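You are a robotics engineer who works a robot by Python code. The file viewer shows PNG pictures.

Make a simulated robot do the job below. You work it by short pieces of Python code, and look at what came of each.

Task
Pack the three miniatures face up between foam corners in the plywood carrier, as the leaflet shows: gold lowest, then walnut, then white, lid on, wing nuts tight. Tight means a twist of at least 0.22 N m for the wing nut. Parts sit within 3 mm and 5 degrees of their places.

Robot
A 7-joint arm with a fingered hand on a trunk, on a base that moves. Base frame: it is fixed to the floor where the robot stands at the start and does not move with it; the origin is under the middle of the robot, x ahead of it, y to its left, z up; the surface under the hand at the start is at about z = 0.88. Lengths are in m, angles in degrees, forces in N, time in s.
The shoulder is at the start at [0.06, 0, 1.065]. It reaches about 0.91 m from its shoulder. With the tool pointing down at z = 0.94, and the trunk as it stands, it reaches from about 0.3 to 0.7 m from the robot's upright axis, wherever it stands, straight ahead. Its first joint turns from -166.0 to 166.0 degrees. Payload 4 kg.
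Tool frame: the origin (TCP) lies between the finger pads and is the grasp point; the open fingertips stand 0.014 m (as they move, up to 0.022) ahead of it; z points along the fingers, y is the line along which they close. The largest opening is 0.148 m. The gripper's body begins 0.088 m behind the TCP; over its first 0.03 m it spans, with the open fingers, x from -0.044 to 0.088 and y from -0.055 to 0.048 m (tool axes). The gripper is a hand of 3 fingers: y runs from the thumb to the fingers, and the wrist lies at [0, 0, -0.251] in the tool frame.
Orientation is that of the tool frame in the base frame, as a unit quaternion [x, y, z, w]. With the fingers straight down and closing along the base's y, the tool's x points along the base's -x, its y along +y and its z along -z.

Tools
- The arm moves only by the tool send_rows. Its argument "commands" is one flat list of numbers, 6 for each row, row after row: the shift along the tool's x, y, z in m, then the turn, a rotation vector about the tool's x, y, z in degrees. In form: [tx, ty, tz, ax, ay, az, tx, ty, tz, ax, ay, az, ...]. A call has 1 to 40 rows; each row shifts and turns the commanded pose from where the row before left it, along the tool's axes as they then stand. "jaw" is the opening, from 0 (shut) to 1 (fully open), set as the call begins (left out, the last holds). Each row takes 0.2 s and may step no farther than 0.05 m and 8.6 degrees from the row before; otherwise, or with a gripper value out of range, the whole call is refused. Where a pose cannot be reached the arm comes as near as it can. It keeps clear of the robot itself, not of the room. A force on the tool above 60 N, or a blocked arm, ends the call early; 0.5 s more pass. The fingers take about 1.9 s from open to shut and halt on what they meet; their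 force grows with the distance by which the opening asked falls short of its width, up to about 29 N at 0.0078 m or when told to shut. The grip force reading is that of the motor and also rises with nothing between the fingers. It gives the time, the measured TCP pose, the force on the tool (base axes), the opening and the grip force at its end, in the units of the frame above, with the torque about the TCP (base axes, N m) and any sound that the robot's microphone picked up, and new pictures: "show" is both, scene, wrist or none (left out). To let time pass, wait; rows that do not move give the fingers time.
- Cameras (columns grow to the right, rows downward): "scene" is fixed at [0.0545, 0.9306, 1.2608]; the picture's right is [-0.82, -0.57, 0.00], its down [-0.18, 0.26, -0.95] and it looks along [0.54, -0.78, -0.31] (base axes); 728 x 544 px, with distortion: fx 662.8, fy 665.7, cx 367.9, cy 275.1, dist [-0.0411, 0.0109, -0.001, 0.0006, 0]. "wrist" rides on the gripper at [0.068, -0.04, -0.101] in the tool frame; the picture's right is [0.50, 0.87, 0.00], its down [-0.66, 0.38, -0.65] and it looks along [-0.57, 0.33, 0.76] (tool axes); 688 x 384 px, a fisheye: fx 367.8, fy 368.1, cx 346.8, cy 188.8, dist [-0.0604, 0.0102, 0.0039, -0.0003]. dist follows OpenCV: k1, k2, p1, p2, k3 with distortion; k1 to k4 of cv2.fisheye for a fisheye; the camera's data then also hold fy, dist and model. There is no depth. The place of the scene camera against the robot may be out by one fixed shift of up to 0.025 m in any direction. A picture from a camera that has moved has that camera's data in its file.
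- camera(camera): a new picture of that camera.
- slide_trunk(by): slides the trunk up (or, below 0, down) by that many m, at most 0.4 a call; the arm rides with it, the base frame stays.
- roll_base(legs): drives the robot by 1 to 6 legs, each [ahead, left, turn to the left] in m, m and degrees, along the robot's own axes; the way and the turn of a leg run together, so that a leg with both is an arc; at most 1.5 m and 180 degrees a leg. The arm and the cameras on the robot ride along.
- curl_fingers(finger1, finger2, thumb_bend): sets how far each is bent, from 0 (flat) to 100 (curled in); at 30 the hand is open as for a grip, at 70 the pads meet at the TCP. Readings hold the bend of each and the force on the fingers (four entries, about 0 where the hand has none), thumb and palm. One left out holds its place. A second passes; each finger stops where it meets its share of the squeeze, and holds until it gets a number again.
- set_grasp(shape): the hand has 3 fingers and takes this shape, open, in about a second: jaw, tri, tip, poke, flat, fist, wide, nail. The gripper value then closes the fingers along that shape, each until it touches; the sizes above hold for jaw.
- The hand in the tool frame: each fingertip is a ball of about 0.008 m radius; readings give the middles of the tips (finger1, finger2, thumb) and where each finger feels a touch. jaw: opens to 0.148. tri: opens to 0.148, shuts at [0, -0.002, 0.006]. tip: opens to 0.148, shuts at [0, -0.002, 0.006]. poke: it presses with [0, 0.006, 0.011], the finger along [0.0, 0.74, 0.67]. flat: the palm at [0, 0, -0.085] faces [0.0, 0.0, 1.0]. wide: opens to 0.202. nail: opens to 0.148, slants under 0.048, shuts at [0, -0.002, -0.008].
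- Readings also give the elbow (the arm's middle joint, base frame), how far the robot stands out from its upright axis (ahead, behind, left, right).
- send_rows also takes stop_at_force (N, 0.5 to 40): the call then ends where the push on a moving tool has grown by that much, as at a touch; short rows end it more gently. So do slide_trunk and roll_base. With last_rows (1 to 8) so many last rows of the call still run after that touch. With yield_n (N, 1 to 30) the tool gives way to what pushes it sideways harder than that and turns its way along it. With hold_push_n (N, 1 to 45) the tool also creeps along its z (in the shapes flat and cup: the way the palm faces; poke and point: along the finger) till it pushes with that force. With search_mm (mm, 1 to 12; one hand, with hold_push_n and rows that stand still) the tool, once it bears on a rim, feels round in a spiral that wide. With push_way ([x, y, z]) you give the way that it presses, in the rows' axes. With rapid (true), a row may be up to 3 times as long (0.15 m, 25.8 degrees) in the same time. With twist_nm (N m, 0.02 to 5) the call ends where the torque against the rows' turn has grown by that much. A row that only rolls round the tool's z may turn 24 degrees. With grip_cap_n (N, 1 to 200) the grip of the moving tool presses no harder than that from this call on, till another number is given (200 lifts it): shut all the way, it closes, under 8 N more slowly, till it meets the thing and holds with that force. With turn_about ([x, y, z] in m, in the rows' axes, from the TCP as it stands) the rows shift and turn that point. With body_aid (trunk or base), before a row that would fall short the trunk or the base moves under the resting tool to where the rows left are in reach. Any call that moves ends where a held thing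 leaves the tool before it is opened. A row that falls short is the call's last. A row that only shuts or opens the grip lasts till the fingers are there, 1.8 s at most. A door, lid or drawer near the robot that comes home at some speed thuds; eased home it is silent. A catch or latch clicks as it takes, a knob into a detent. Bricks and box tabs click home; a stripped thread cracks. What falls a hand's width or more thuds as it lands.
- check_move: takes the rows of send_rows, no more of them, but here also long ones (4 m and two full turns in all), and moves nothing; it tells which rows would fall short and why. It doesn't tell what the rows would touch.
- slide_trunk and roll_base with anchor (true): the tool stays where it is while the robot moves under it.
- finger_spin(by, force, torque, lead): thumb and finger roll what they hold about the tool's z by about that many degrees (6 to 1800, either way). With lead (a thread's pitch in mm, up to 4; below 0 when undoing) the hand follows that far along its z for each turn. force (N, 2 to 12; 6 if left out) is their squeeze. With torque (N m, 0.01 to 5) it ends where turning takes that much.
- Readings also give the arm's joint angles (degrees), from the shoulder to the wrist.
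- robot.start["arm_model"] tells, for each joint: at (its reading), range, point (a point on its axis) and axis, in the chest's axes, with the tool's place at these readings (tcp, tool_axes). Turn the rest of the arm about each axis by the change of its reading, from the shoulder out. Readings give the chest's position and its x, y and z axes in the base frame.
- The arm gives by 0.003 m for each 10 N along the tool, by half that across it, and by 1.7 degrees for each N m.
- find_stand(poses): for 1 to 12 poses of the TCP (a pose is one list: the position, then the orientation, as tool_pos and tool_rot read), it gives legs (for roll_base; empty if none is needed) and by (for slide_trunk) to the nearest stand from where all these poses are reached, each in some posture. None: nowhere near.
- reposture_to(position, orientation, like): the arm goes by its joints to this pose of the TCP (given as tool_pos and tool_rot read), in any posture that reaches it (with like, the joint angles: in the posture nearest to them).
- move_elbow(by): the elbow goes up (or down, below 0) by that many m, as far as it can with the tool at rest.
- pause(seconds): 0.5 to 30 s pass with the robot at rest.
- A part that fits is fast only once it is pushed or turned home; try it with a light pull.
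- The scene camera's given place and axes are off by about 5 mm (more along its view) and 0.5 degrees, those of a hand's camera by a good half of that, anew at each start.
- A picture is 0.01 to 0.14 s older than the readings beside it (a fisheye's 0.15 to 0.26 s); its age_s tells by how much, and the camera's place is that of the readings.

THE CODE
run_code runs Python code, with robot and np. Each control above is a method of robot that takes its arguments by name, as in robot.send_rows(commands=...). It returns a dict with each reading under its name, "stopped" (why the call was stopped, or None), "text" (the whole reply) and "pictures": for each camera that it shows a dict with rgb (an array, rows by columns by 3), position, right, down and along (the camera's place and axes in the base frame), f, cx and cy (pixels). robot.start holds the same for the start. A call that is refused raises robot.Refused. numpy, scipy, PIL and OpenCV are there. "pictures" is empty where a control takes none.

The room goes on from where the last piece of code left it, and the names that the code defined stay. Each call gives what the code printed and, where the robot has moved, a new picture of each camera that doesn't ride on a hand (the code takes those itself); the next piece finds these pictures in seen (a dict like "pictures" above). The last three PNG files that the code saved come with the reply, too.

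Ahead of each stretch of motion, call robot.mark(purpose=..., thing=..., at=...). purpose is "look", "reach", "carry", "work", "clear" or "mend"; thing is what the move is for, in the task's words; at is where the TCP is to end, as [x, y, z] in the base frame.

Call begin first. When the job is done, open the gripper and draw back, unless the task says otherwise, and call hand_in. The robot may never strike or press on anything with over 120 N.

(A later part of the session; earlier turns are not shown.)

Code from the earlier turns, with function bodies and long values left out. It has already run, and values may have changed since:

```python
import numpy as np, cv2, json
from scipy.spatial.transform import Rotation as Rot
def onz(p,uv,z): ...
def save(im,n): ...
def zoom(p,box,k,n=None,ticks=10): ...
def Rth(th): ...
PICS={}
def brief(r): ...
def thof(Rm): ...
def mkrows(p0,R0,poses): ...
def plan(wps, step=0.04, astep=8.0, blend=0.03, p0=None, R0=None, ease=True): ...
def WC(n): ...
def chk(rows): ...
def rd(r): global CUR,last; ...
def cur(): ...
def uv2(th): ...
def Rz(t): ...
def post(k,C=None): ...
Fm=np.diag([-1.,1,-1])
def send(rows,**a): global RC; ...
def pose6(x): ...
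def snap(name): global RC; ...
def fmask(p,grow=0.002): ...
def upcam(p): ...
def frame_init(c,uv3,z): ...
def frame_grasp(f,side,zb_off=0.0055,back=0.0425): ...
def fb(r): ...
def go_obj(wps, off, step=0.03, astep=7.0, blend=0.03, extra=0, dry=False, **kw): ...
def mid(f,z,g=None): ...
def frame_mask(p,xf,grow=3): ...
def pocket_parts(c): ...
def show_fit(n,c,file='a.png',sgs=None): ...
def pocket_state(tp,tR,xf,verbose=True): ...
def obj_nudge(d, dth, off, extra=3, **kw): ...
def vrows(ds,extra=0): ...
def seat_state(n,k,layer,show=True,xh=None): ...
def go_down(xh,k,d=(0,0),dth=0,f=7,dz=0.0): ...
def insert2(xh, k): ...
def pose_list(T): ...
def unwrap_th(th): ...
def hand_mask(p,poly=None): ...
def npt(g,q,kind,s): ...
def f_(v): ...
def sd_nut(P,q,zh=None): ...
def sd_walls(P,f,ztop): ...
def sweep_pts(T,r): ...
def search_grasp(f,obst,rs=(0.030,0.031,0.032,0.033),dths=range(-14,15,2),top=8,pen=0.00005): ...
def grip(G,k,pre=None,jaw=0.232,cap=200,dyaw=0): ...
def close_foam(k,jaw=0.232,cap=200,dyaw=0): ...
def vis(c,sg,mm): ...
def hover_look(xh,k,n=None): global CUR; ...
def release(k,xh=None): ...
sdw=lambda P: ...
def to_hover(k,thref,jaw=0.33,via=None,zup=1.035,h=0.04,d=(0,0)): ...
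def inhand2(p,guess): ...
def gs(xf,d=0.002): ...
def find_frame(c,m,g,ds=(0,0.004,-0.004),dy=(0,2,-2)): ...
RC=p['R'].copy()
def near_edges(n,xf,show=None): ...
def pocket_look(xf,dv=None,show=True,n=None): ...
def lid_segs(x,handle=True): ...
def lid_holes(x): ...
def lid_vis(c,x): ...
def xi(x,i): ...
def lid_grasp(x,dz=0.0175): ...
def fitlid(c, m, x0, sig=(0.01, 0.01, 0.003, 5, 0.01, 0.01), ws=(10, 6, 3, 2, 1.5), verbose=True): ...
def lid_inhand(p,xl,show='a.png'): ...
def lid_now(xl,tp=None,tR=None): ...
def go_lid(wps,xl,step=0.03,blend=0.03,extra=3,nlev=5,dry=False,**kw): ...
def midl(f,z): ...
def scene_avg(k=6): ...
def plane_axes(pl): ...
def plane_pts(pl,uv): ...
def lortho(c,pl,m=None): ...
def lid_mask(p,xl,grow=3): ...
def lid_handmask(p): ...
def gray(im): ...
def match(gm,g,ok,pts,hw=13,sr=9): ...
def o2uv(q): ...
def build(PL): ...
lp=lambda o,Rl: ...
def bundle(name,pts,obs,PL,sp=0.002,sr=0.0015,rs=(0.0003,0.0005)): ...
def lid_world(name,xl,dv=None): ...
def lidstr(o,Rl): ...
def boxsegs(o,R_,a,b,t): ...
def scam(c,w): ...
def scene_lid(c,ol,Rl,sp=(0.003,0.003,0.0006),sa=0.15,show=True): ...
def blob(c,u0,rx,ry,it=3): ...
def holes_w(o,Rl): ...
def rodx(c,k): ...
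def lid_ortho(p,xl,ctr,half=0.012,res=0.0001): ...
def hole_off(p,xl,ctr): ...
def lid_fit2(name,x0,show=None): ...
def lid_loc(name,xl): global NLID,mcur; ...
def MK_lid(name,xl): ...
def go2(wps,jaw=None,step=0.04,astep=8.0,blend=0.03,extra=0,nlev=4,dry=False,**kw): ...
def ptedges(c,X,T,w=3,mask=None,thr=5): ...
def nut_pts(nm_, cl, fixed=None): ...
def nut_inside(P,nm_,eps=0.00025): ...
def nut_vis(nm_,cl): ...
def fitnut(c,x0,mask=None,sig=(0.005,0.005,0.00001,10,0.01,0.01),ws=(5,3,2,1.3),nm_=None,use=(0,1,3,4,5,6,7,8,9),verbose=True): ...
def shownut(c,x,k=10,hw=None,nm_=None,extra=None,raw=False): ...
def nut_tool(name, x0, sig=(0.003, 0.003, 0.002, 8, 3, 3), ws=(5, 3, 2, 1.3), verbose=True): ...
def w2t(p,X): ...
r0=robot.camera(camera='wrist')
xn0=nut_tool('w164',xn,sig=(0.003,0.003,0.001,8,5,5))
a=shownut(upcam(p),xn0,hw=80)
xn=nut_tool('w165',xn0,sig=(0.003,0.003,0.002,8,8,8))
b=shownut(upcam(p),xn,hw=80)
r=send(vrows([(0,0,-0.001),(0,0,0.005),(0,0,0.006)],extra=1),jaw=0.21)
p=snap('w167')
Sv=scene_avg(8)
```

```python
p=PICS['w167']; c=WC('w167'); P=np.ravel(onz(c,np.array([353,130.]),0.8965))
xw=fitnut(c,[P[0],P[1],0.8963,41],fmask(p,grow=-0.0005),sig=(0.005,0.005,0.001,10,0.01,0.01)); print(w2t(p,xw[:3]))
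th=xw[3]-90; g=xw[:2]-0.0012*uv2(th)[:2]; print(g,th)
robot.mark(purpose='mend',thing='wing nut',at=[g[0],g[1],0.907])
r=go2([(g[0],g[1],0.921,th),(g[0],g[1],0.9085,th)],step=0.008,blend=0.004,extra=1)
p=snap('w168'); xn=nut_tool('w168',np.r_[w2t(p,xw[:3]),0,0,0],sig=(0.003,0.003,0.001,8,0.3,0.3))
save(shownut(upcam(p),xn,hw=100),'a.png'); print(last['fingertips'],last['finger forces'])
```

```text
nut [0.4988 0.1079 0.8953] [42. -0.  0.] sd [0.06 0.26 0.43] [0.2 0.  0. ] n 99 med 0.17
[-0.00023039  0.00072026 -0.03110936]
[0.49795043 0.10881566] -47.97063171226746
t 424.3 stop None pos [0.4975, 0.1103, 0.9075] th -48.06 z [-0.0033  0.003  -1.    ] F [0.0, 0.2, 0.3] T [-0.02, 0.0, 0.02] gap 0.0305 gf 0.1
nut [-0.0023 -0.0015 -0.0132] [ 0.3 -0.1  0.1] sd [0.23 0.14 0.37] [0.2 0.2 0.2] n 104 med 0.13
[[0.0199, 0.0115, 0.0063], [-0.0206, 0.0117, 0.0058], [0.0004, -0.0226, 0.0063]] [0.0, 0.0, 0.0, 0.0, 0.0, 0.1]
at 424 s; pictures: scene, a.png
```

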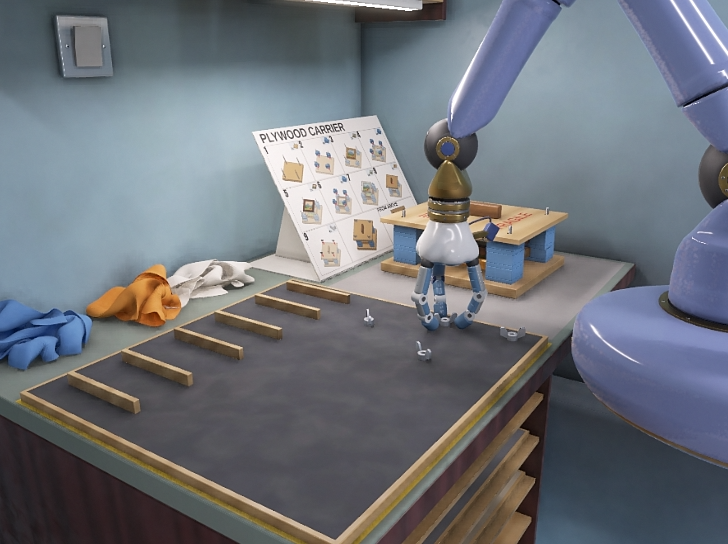

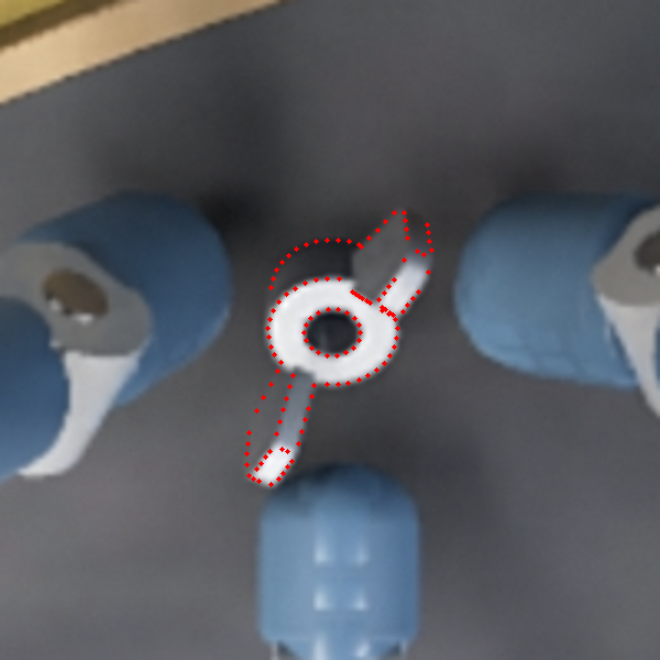

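```python
r=send([0.0018,0,0.002,0,0,0]+[0]*6*3,hold_push_n=3); brief(r); print({k:r.get(k) for k in('mean force','finger forces','fingertips','touch')})
r=send([0]*6*6,jaw=0.0,grip_cap_n=9,hold_push_n=3); brief(r); print({k:r.get(k) for k in('mean force','finger forces','fingertips','touch')})
p=snap('w169'); xn=nut_tool('w169',np.r_[-0.001,-0.001,-0.0092,0,0,0],sig=(0.003,0.003,0.002,8,5,5))
a=shownut(upcam(p),xn,hw=80); b=shownut(upcam(p),xn,hw=80,raw=True); save(np.hstack([a,b]),'a.png')
Sv=scene_avg(8); zoom(Sv,(405,285,485,345),14,'b.png');
```

```text
t 425.3 stop None pos [0.4967, 0.1092, 0.9071] th -48.06 z [ 0.003   0.0033 -1.    ] F [0.5, 1.5, 3.2] T [0.02, -0.03, 0.03] gap 0.0315 gf 0.1
{'mean force': [0.98, 0.86, 5.17], 'finger forces': [0.4, 0.7, 0.0, 0.1, 2.5, 0.0], 'fingertips': [[0.02, 0.0112, 0.0057], [-0.0206, 0.0117, 0.0058], [0.0004, -0.0226, 0.0063]], 'touch': [[0.0182, 0.0109, 0.0154], [-0.0182, 0.0127, 0.0145], [0.0019, -0.0248, 0.0151]]}
t 427.0 stop None pos [0.4973, 0.1084, 0.9071] th -48.16 z [ 4.0e-04  4.5e-03 -1.0e+00] F [0.3, 1.3, 1.0] T [0.02, 0.01, -0.01] gap 0.0111 gf 9.3
{'mean force': [1.29, 1.13, 4.03], 'finger forces': [4.5, 5.6, 0.0, 0.0, 4.4, 0.1], 'fingertips': [[0.0118, 0.0066, 0.005], [-0.0093, 0.0047, 0.0063], [-0.0002, -0.0155, 0.0059]], 'touch': [[0.0072, 0.0035, 0.0063], [-0.0057, 0.0032, 0.0089], [0.0018, -0.0106, 0.0058]]}
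nut [-0.0014 -0.0011 -0.0101] [-1.5 -2.1  3.1] sd [0.67 0.37 1.06] [0.4 0.8 1.2] n 41 med 0.13
at 427 s; pictures: scene, a.png, b.png
```

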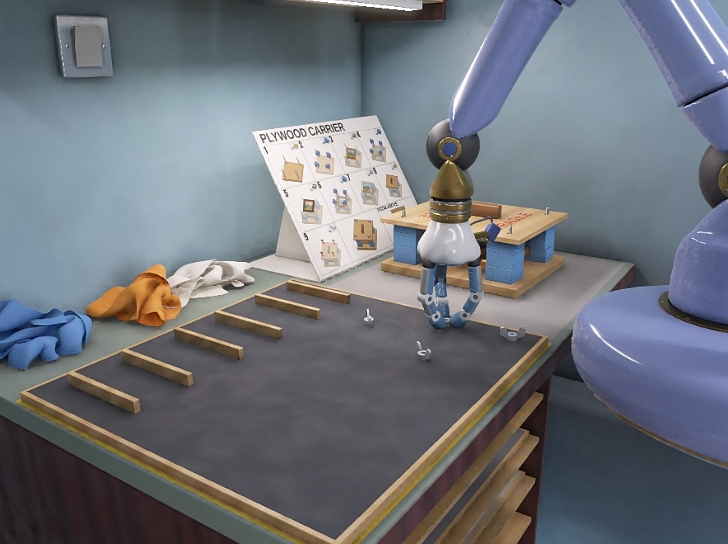

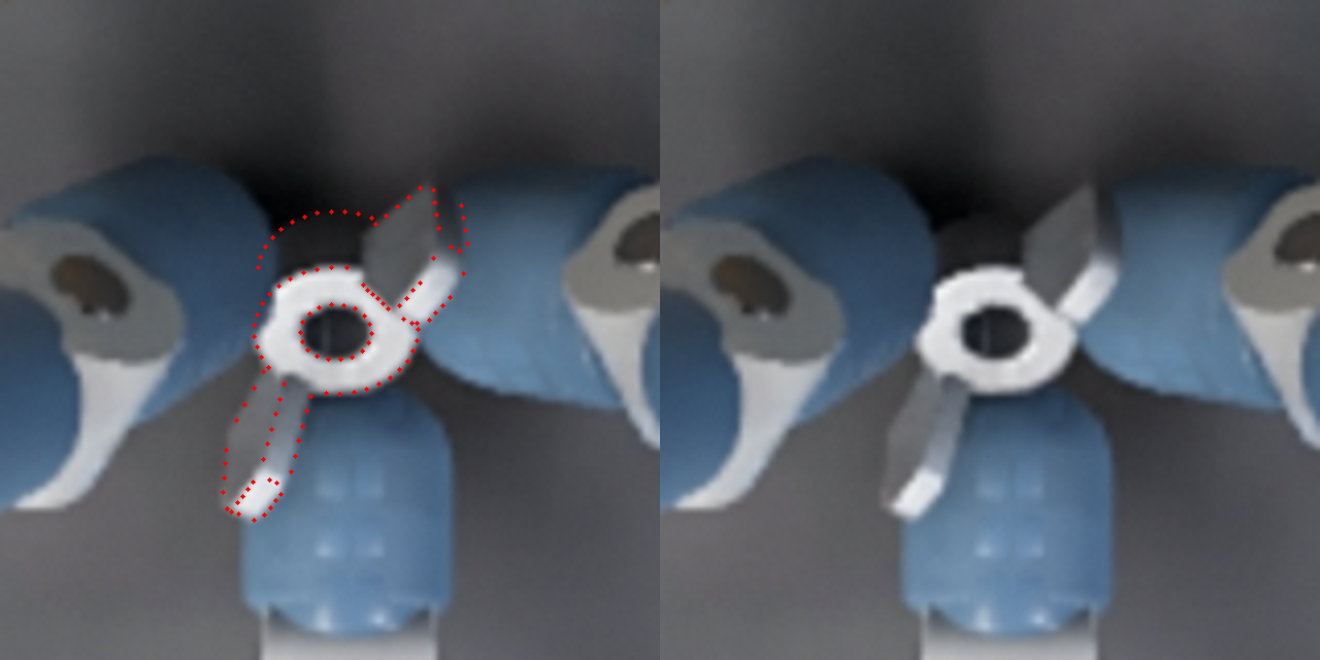

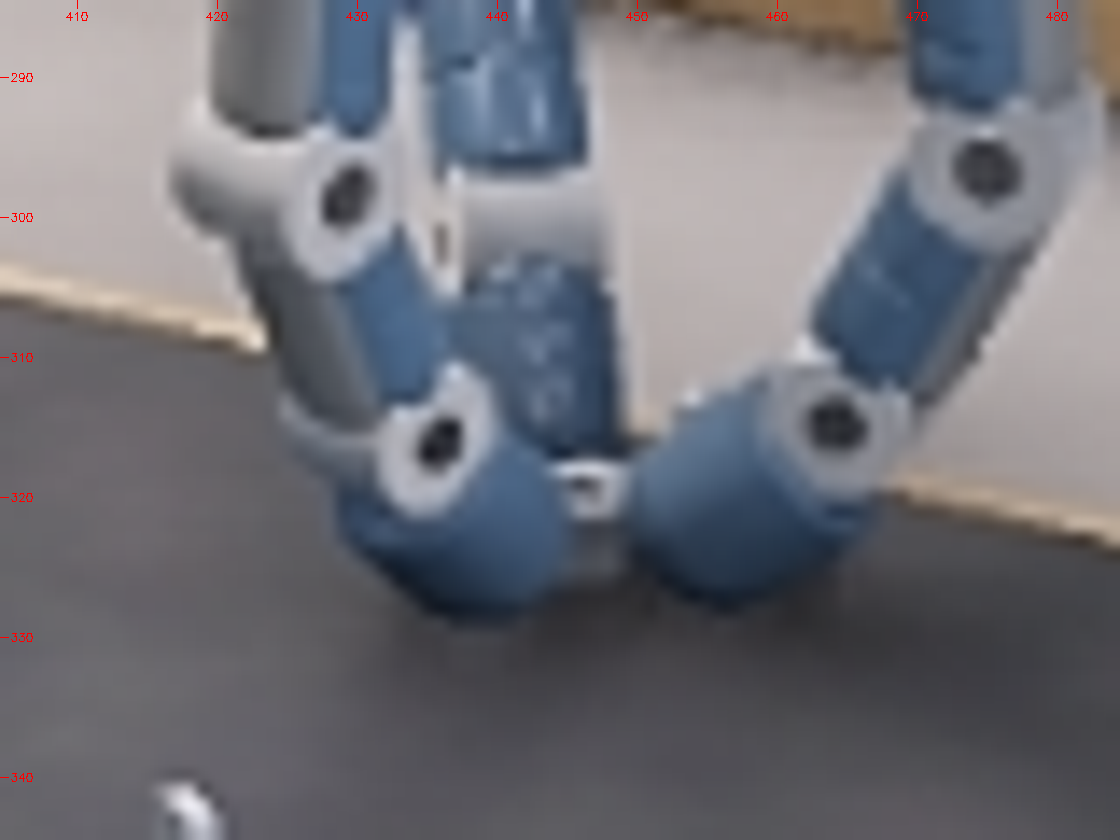

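```python
def fr(r): print({k:r.get(k) for k in('mean force','finger forces','fingertips','touch')})
xn0=xn.copy(); robot.mark(purpose='carry',thing='wing nut',at=[0.4966,-0.116,1.003])
r=send(vrows([(0,0,0.004),(0,0,0.006)],extra=1)); brief(r); fr(r)
p=snap('w170'); xn=nut_tool('w170',xn0,sig=(0.003,0.003,0.002,8,8,8))
a=shownut(upcam(p),xn,hw=80); b=shownut(upcam(p),xn0,hw=80); save(np.hstack([a,b]),'a.png')
Sv=scene_avg(8); zoom(Sv,(405,280,485,340),14,'b.png');
```

```text
t 427.9 stop None pos [0.4968, 0.1098, 0.9172] th -48.16 z [ 0.0012  0.0026 -1.    ] F [0.9, 0.0, 0.3] T [-0.01, 0.01, 0.04] gap 0.0111 gf 6.5
{'mean force': None, 'finger forces': [5.1, 5.0, 0.0, 0.0, 5.2, 0.0], 'fingertips': [[0.0112, 0.0073, 0.0057], [-0.0093, 0.0047, 0.0063], [-0.0002, -0.0155, 0.0059]], 'touch': [[0.0072, 0.0026, 0.008], [-0.0039, 0.0027, 0.0079], [0.0012, -0.0082, 0.0067]]}
nut [-0.0022 -0.0012 -0.0094] [-4.5 -2.1 -5.8] sd [0.68 0.38 1.1 ] [0.5 0.9 1.5] n 40 med 0.14
at 428 s; pictures: scene, a.png, b.png
```

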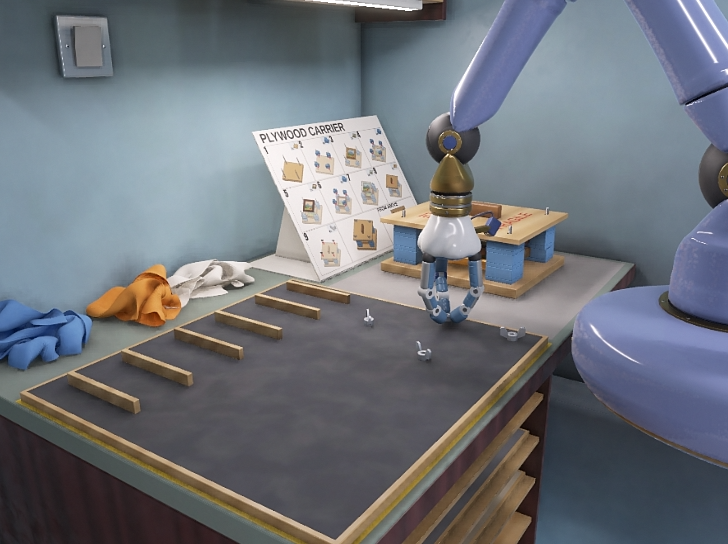

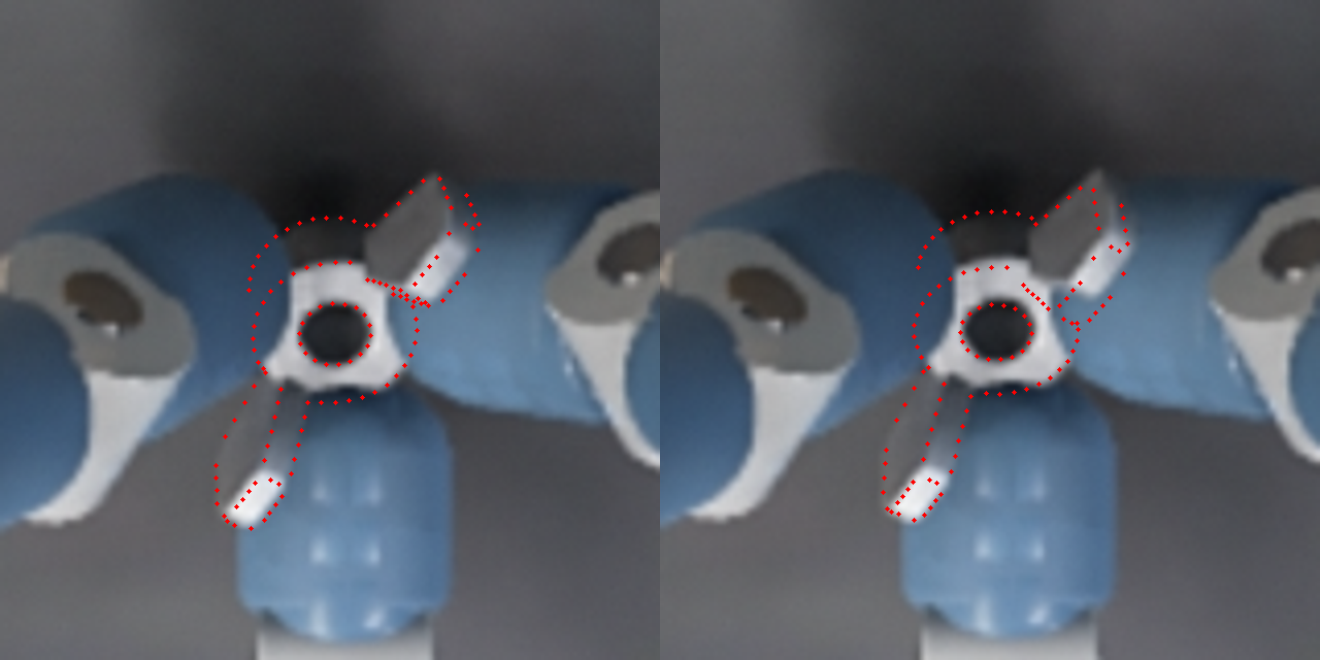

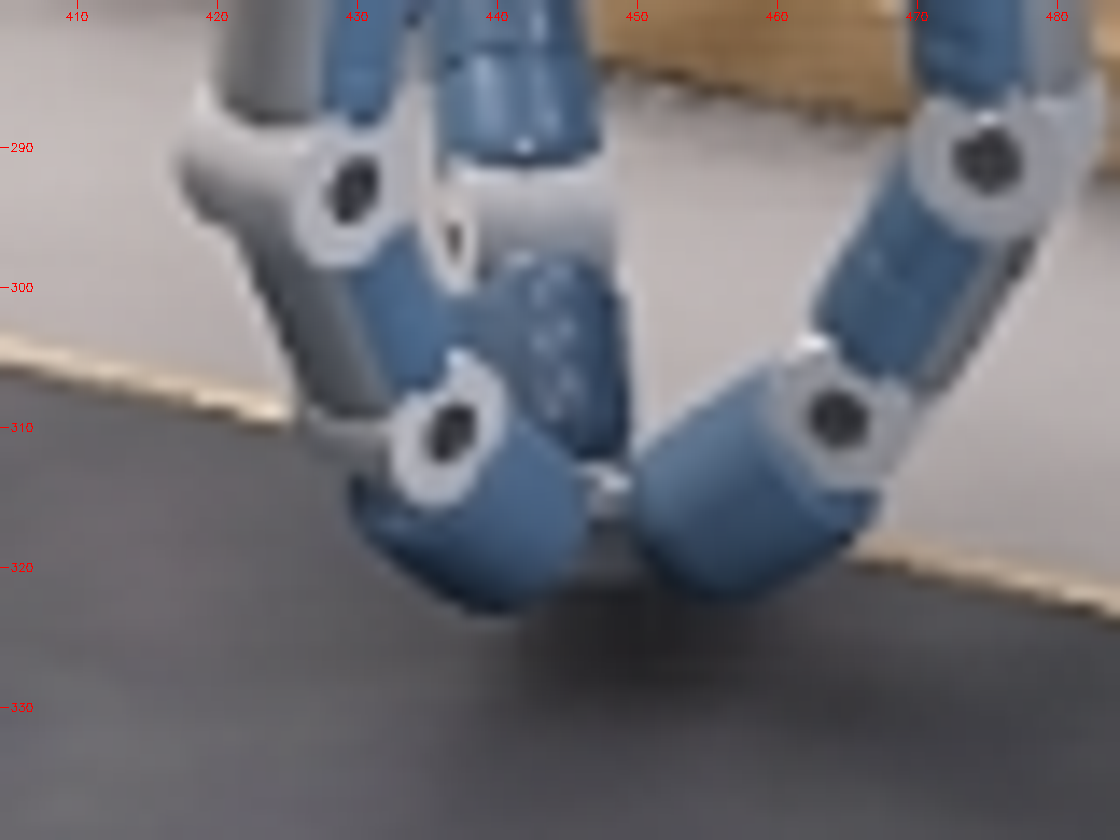

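```python
xn1=xn.copy()
r=rd(robot.pause(seconds=1.0)); brief(r); fr(r)
p=snap('w171'); xn=nut_tool('w171',xn1,sig=(0.003,0.003,0.002,8,8,8))
a=shownut(upcam(p),xn,hw=80); b=shownut(upcam(p),xn1,hw=80); save(np.hstack([a,b]),'a.png')
Sv=scene_avg(8); zoom(Sv,(405,280,485,340),14,'b.png');
```

```text
t 428.9 stop None pos [0.497, 0.1099, 0.9172] th -48.16 z [ 0.0012  0.0026 -1.    ] F [-1.0, 0.3, -0.5] T [0.0, -0.01, -0.01] gap 0.0111 gf 6.2
{'mean force': [0.16, 0.02, -0.28], 'finger forces': [5.2, 5.1, 0.1, 0.1, 5.2, 0.1], 'fingertips': [[0.0112, 0.0073, 0.0057], [-0.0093, 0.0047, 0.0063], [-0.0002, -0.0155, 0.0059]], 'touch': [[0.0071, 0.0034, 0.0073], [-0.0036, 0.0033, 0.0064], [0.0018, -0.0089, 0.0066]]}
nut [-0.0019 -0.001  -0.01  ] [-4.5 -3.4 -8.9] sd [0.57 0.33 0.93] [0.4 0.7 1.1] n 43 med 0.18
at 429 s; pictures: scene, a.png, b.png
```

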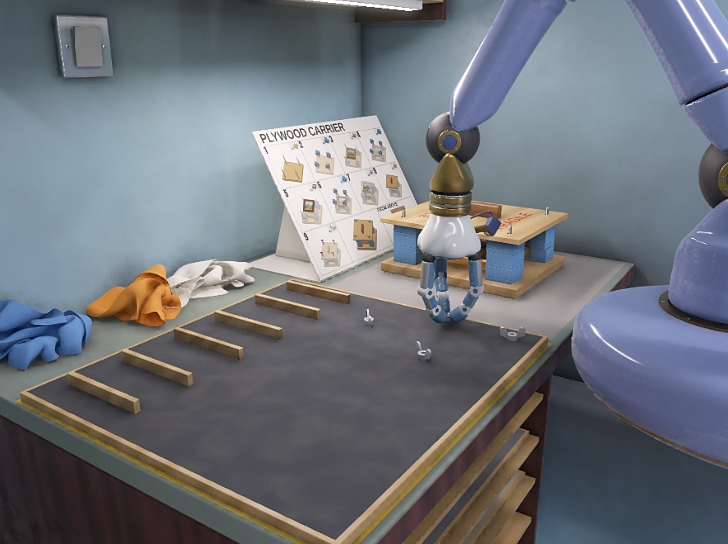

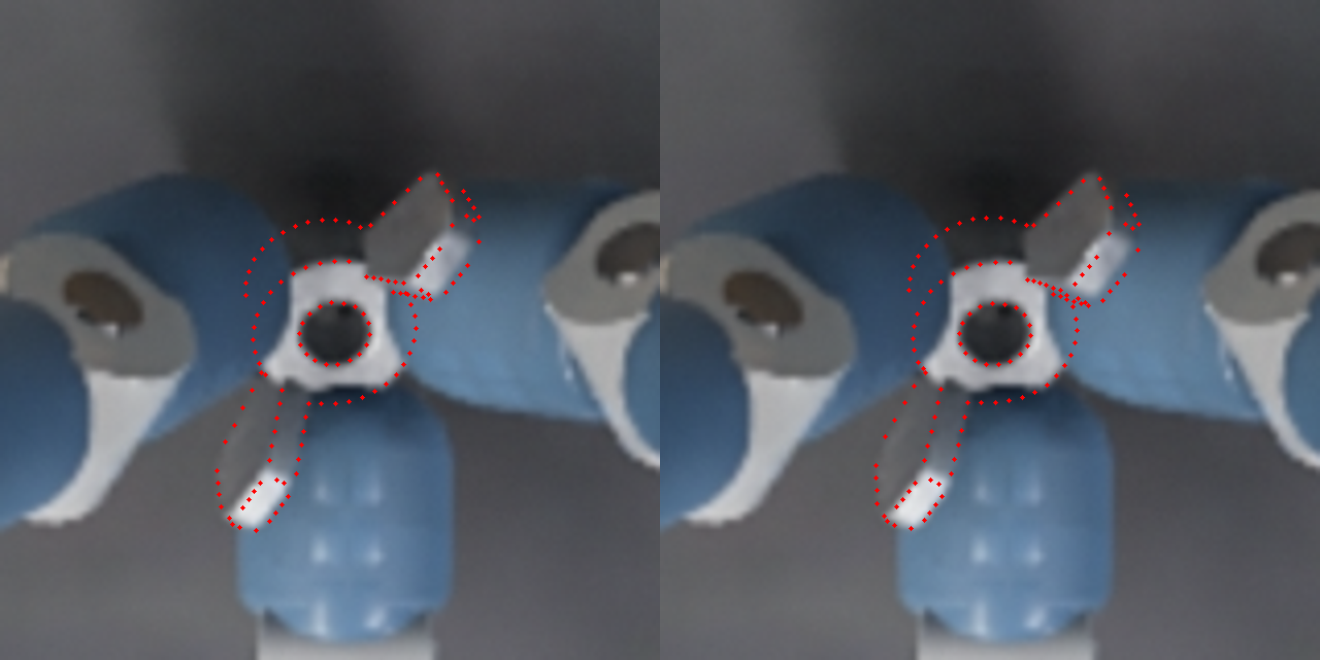

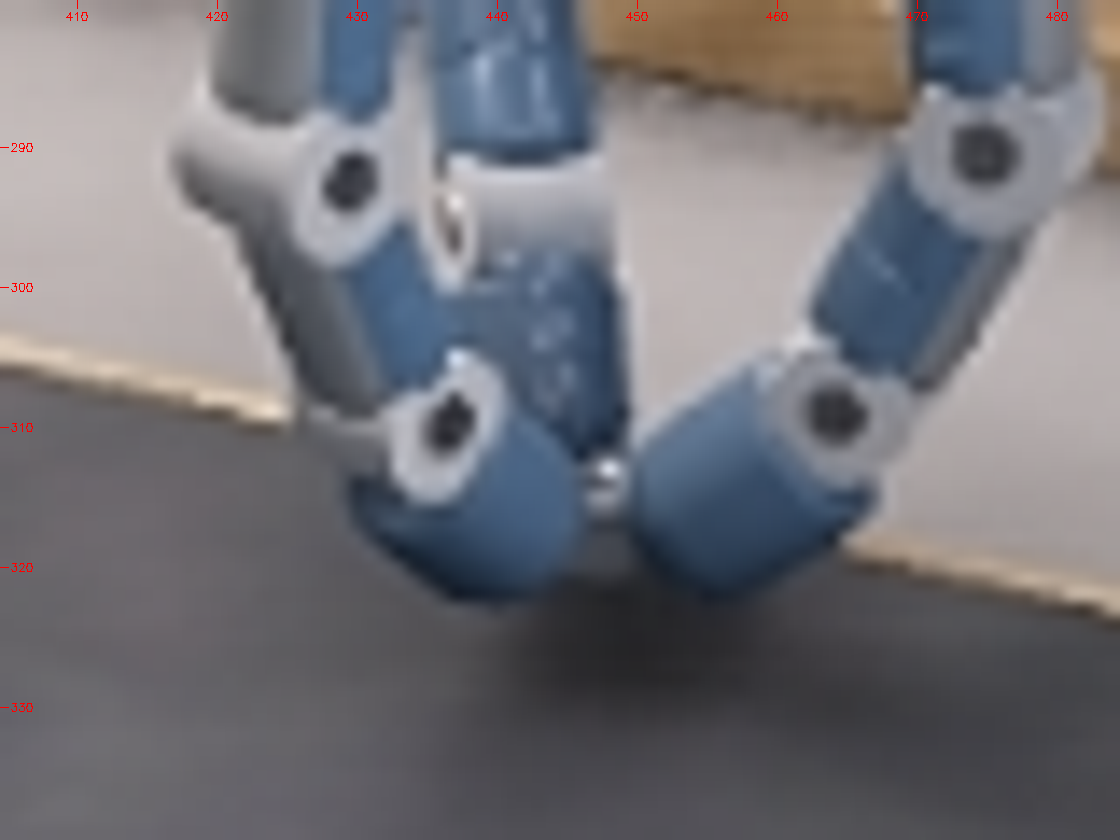

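```python
HH=0.0089
def nut_now(xn,tp=None,tR=None):
    tp=cur()[0] if tp is None else tp; tR=RC if tR is None else tR
    Rn=tR@Fm@pose6(xn); return tp+tR@Fm@xn[:3]-Rn[:,2]*HH,Rn      # middle of the nut's underside
def go_nut(wps,xn,step=0.03,astep=7,blend=0.03,extra=2,nlev=5,dry=False,**kw):
    o,Rn=nut_now(xn); yaw0=np.degrees(np.arctan2(Rn[1,0],Rn[0,0])); tilt=Rot.from_matrix(Rn@Rz(yaw0).T).as_rotvec()
    _,_,ps=plan(wps,step,astep,blend,p0=o,R0=Rth(yaw0-90-xn[3])); poses=[]
    for i,(q,Q) in enumerate(ps):
        Rn=Rot.from_rotvec(tilt*max(0,1-(i+1)/min(nlev,len(ps)))).as_matrix()@Rz(thof(Q)+90+xn[3]); Rt=Rn@pose6(xn).T@Fm; poses.append((q+Rn[:,2]*HH-Rt@Fm@xn[:3],Rt))
    rows=mkrows(cur()[0],RC,poses)+[0.0]*6*extra; ok,t=chk(rows)
    if dry or not ok: print(len(rows)//6,t); print(np.array(rows).reshape(-1,6).round(3)[:8]); return
    r=send(rows,**kw); brief(r); return r
print(nut_now(xn))
xn_=xn.copy(); xn_[4:]*=1.0
P=post('NL'); Pg=P[:2]-[0.001,-0.0005]
r=go_nut([(0.498,0.085,0.985,-47),(Pg[0],-0.06,1.014,-46),(Pg[0],Pg[1],1.013,-45),(Pg[0],Pg[1],1.003,-45)],xn_,step=0.035,blend=0.03,extra=2,nlev=7); fr(r)
p=snap('w172'); xn=nut_tool('w172',xn,sig=(0.003,0.003,0.001,8,8,8))
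a=shownut(upcam(p),xn,hw=80); b=shownut(upcam(p),xn,hw=80,raw=True); save(np.hstack([a,b]),'a.png')
save(cv2.resize(p['rgb'],None,fx=2,fy=2,interpolation=cv2.INTER_CUBIC),'c.png')
Sv=scene_avg(8); zoom(Sv,(470,185,550,245),14,'b.png');
```

```text
(array([0.49586786, 0.10745526, 0.89697892]), array([[ 0.78129464, -0.60497689, -0.15356319],
       [ 0.60334766,  0.79503241, -0.06241042],
       [ 0.15984458, -0.04389107,  0.98616595]]))
t 431.8 stop stopped in row 12: the held thing left the tool; the commanded pose is now the measured one pos [0.5009, -0.1122, 1.024] th -45.40 z [-0.1492 -0.0723 -0.9862] F [-0.3, -0.2, 0.7] T [-0.03, 0.04, 0.0] gap 0.0001 gf 6.4
{'mean force': [0.28, -0.63, 0.41], 'finger forces': [0.1, 0.0, 0.0, 0.1, 0.0, 0.0], 'fingertips': [[0.0064, 0.0032, 0.0062], [-0.0053, 0.0029, 0.0057], [0.0004, -0.0066, 0.0075]], 'touch': None}
nut [-0.002  -0.0007 -0.0099] [ -0.6   1.2 -10. ] sd [0.61 0.33 0.98] [0.6 1.7 2.1] n 11 med 0.12
at 432 s; pictures: scene, a.png, c.png, b.png
```

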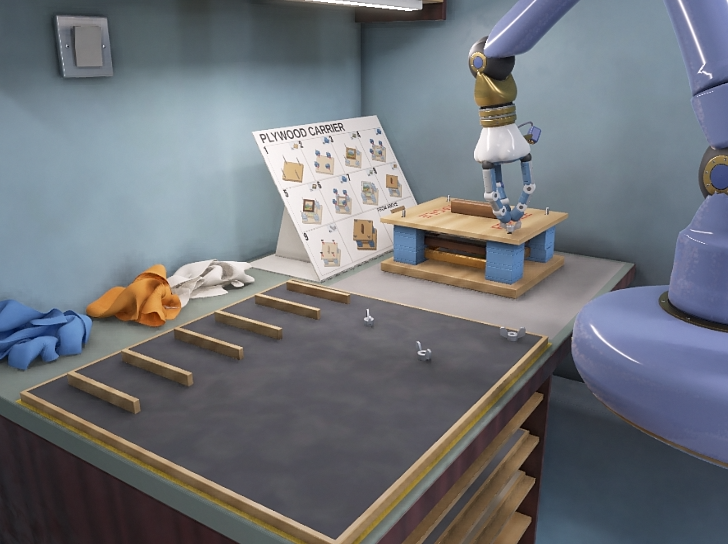

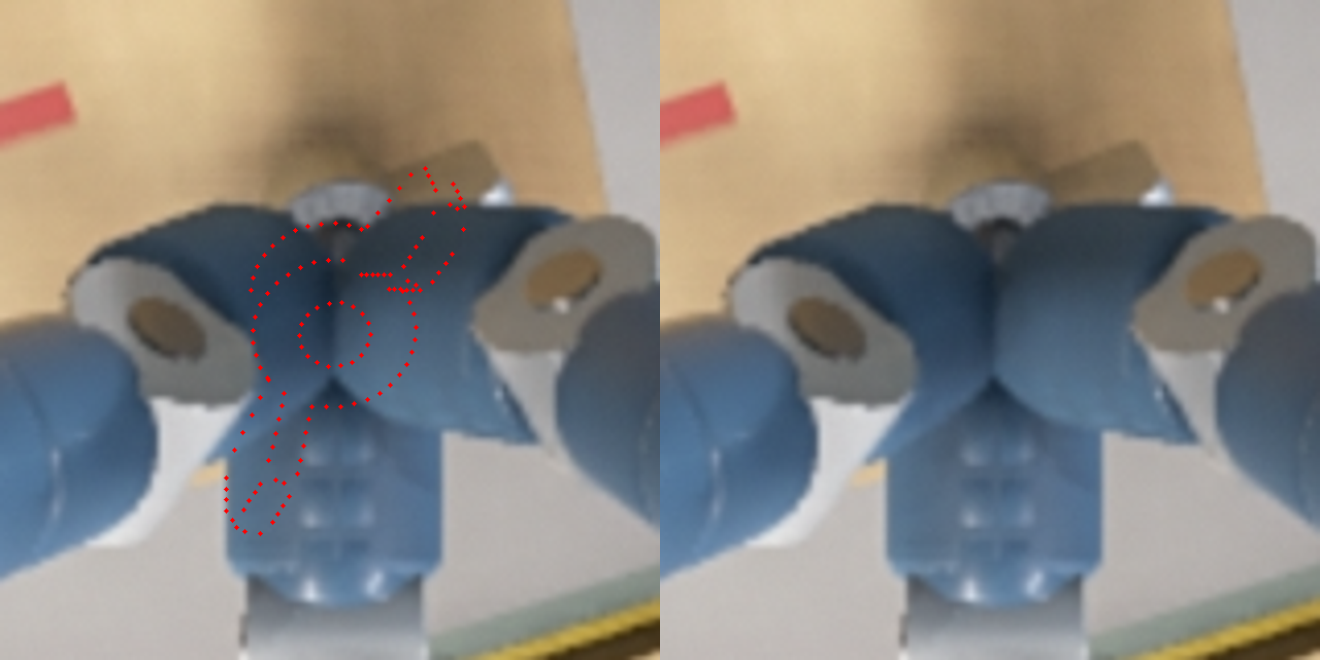

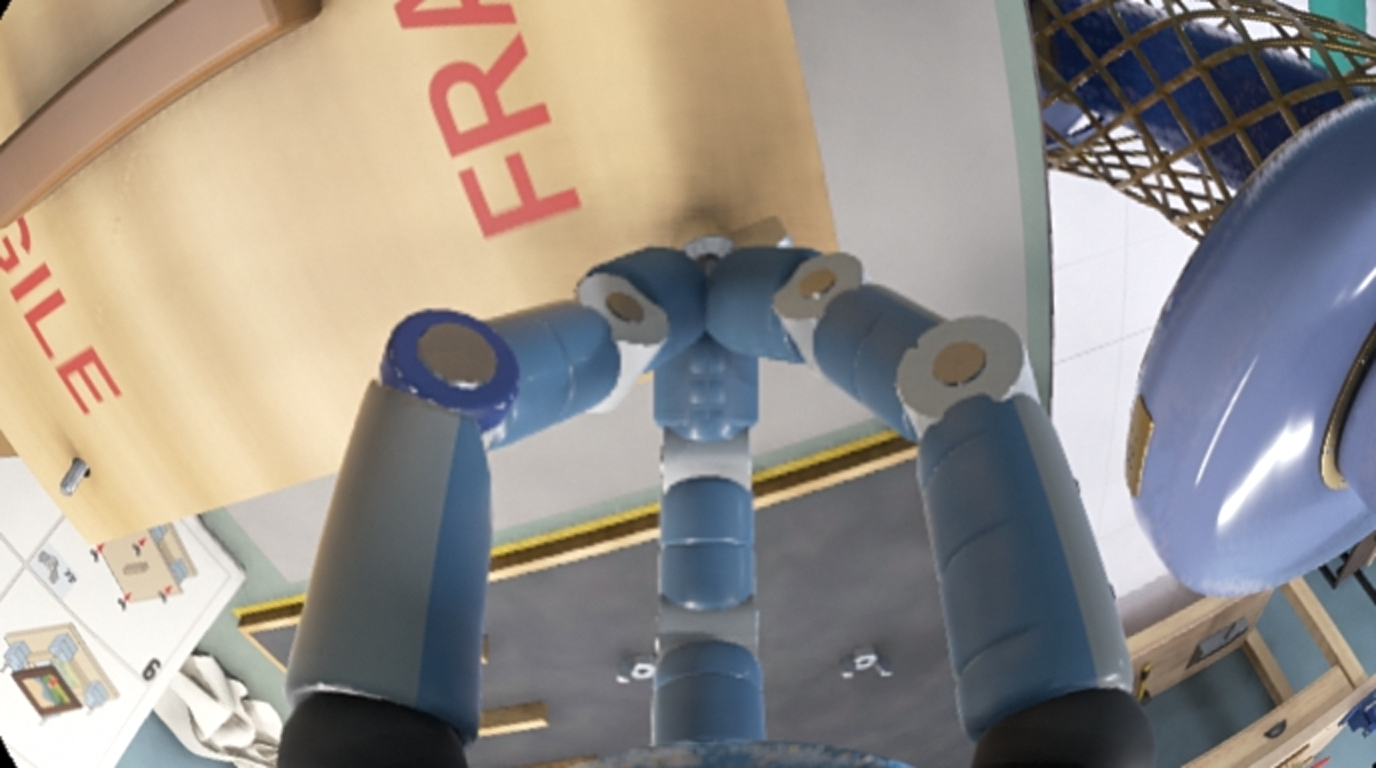

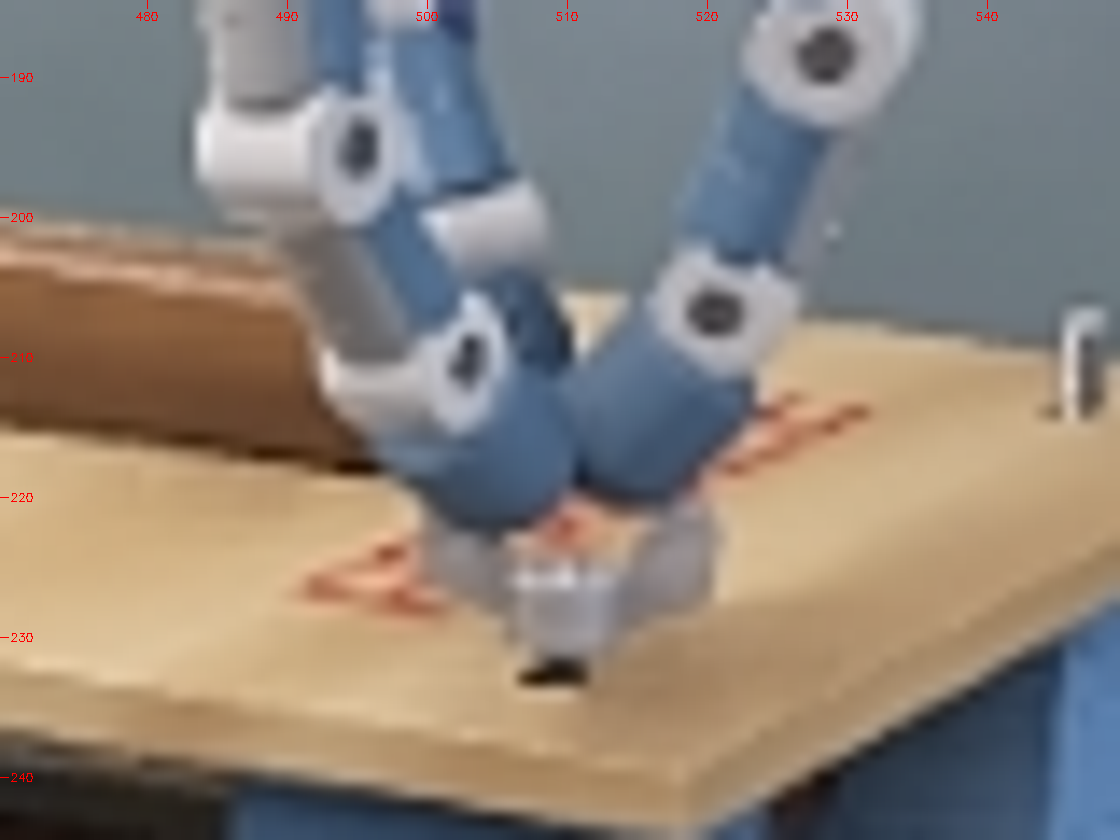

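```python
p=PICS['w172']; c=WC('w172')
for u_,z_ in(((387.5,109.5),0.9824+0.004+0.0073),):
    Q=np.ravel(onz(c,np.array(u_),z_)); print(Q,np.degrees(np.arctan2(*(Q-post('NL'))[1::-1])))
robot.mark(purpose='reach',thing='wing nut',at=[0.4956,-0.1155,1.003])
r=go2([(0.4960,-0.1155,1.028,-45)],jaw=0.30,step=0.002,extra=2,nlev=3)
p=snap('w173'); save(cv2.resize(p['rgb'],None,fx=2,fy=2,interpolation=cv2.INTER_CUBIC),'c.png')
Sv=scene_avg(8); zoom(Sv,(470,185,550,245),14,'b.png');
```

```text
[ 0.47789125 -0.1207324   0.9937    ] -166.20383743242843
t 433.4 stop None pos [0.4969, -0.1163, 1.0293] th -45.08 z [ 0.0034 -0.0029 -1.    ] F [-0.1, 0.2, -1.3] T [0.02, 0.02, -0.04] gap 0.0449 gf 0.0
at 433 s; pictures: scene, c.png, b.png
```

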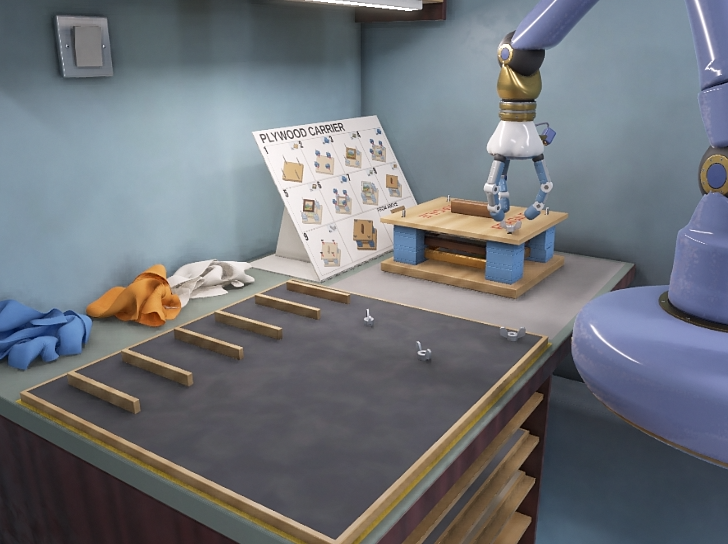

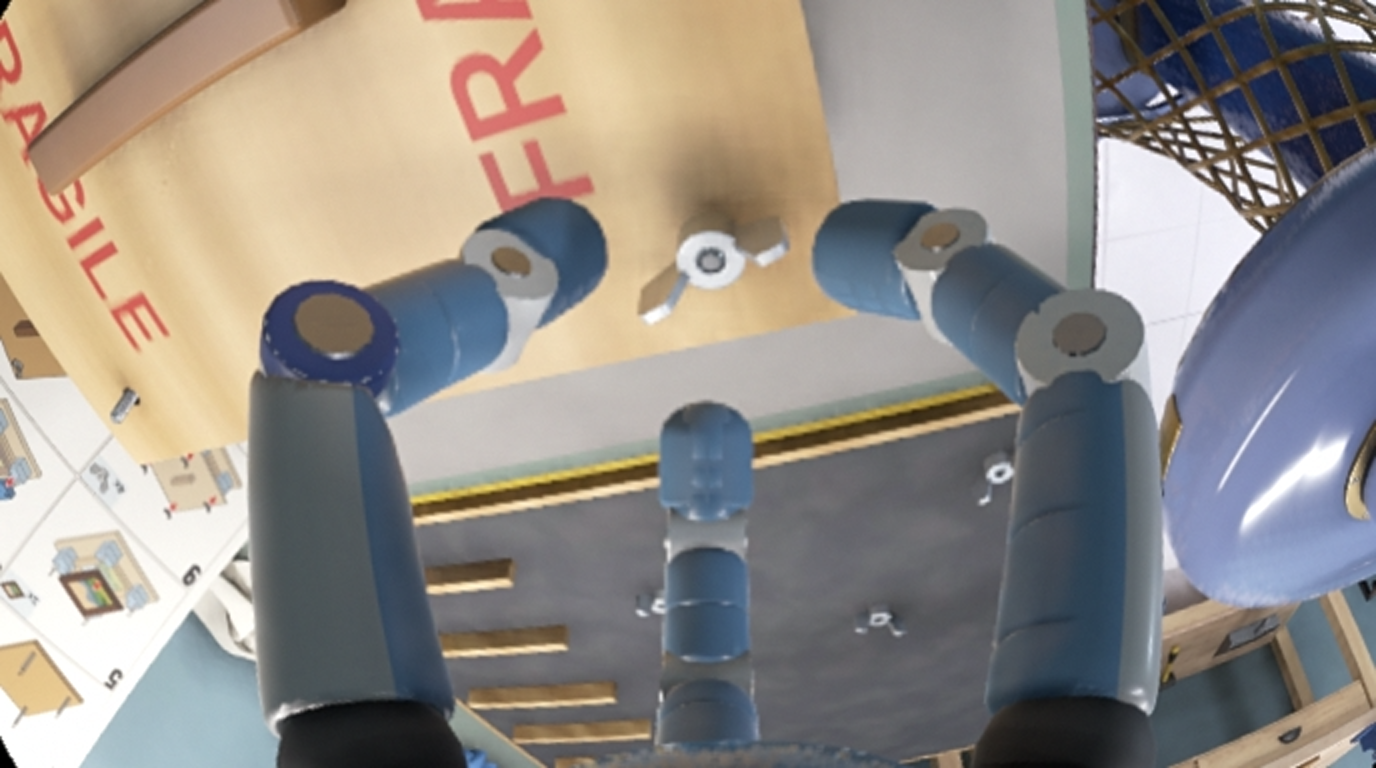

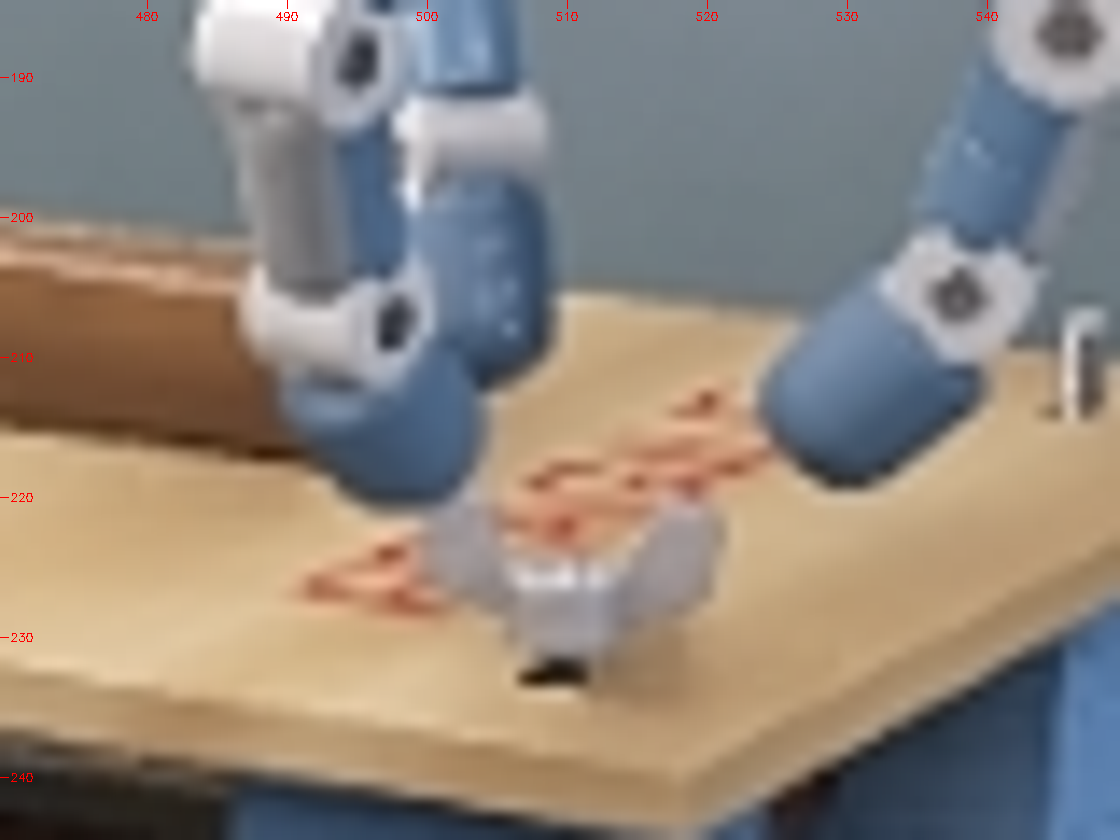

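```python
p=PICS['w173']; c=WC('w173'); P=post('NL')
xw=fitnut(c,[P[0],P[1],0.9955,14],fmask(p,grow=-0.0005),sig=(0.005,0.005,0.002,10,3,3),ws=(8,5,3,2,1.3)); print(w2t(p,xw[:3]))
save(np.hstack([shownut(c,xw),shownut(c,xw,raw=True)]),'a.png')
p0,R0,ps=plan([(xw[0],xw[1],1.002,-76)],0.01,8,0.01,p0=cur()[0],R0=RC)
rows=mkrows(p0,R0,ps)+[0,0,0,0,0,20]*17; print(robot.check_move(commands=rows)['text']); print(last['joint angles'],last["joints allow a turn about the tool's z of"])
print([ (j['at'],j['range']) for j in robot.start['arm_model']['joints']] if 'joints' in robot.start['arm_model'] else robot.start['arm_model'])
```

```text
nut [ 0.4972 -0.1136  0.9927] [17.  -0.4 -1.1] sd [0.08 0.28 0.46] [0.4 0.4 0.5] n 113 med 0.19
[ 0.00133229  0.00272966 -0.03558616]
every row is in reach
fingertips at the last pose, as now bent (base frame): [[0.466, -0.114, 0.997], [0.509, -0.085, 0.997], [0.512, -0.137, 0.997]]
[36.8, 17.2, 13.3, 113.3, -5.3, 50.0, -155.8] [360.0, -20.0]
{'at': [-17.04, 9.06, -24.27, 80.39, 3.69, 91.31, -96.9], 'range': [[-164.0, 164.0], [-84.0, 118.0], [-147.0, 147.0], [2.0, 147.0], [-164.0, 164.0], [-115.0, 115.0], [-172.0, 172.0]], 'point': [[0.06, -0.0001, -0.1617], [0.06, -0.0001, 0.0002], [0.0752, 0.0046, 0.0999], [0.1465, 0.0107, 0.3274], [0.2486, 0.0008, 0.3662], [0.4669, -0.0255, 0.3713], [0.4669, -0.0255, 0.3013]], 'axis': [[0.0, 0.0001, -1.0], [-0.2931, 0.9561, 0.0001], [0.1506, 0.0461, 0.9875], [0.1209, 0.9906, -0.0647], [0.9926, -0.1196, 0.0232], [0.1196, 0.9928, -0.0003], [0.0003, -0.0004, -1.0]], 'slides': [False, False, False, False, False, False, False], 'tcp': [0.467, -0.0256, 0.1206], 'tool_axes': [[-1.0, -0.0005, -0.0003], [-0.0005, 1.0, -0.0004], [0.0003, -0.0004, -1.0]]}
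at 433 s; pictures: scene, a.png
```

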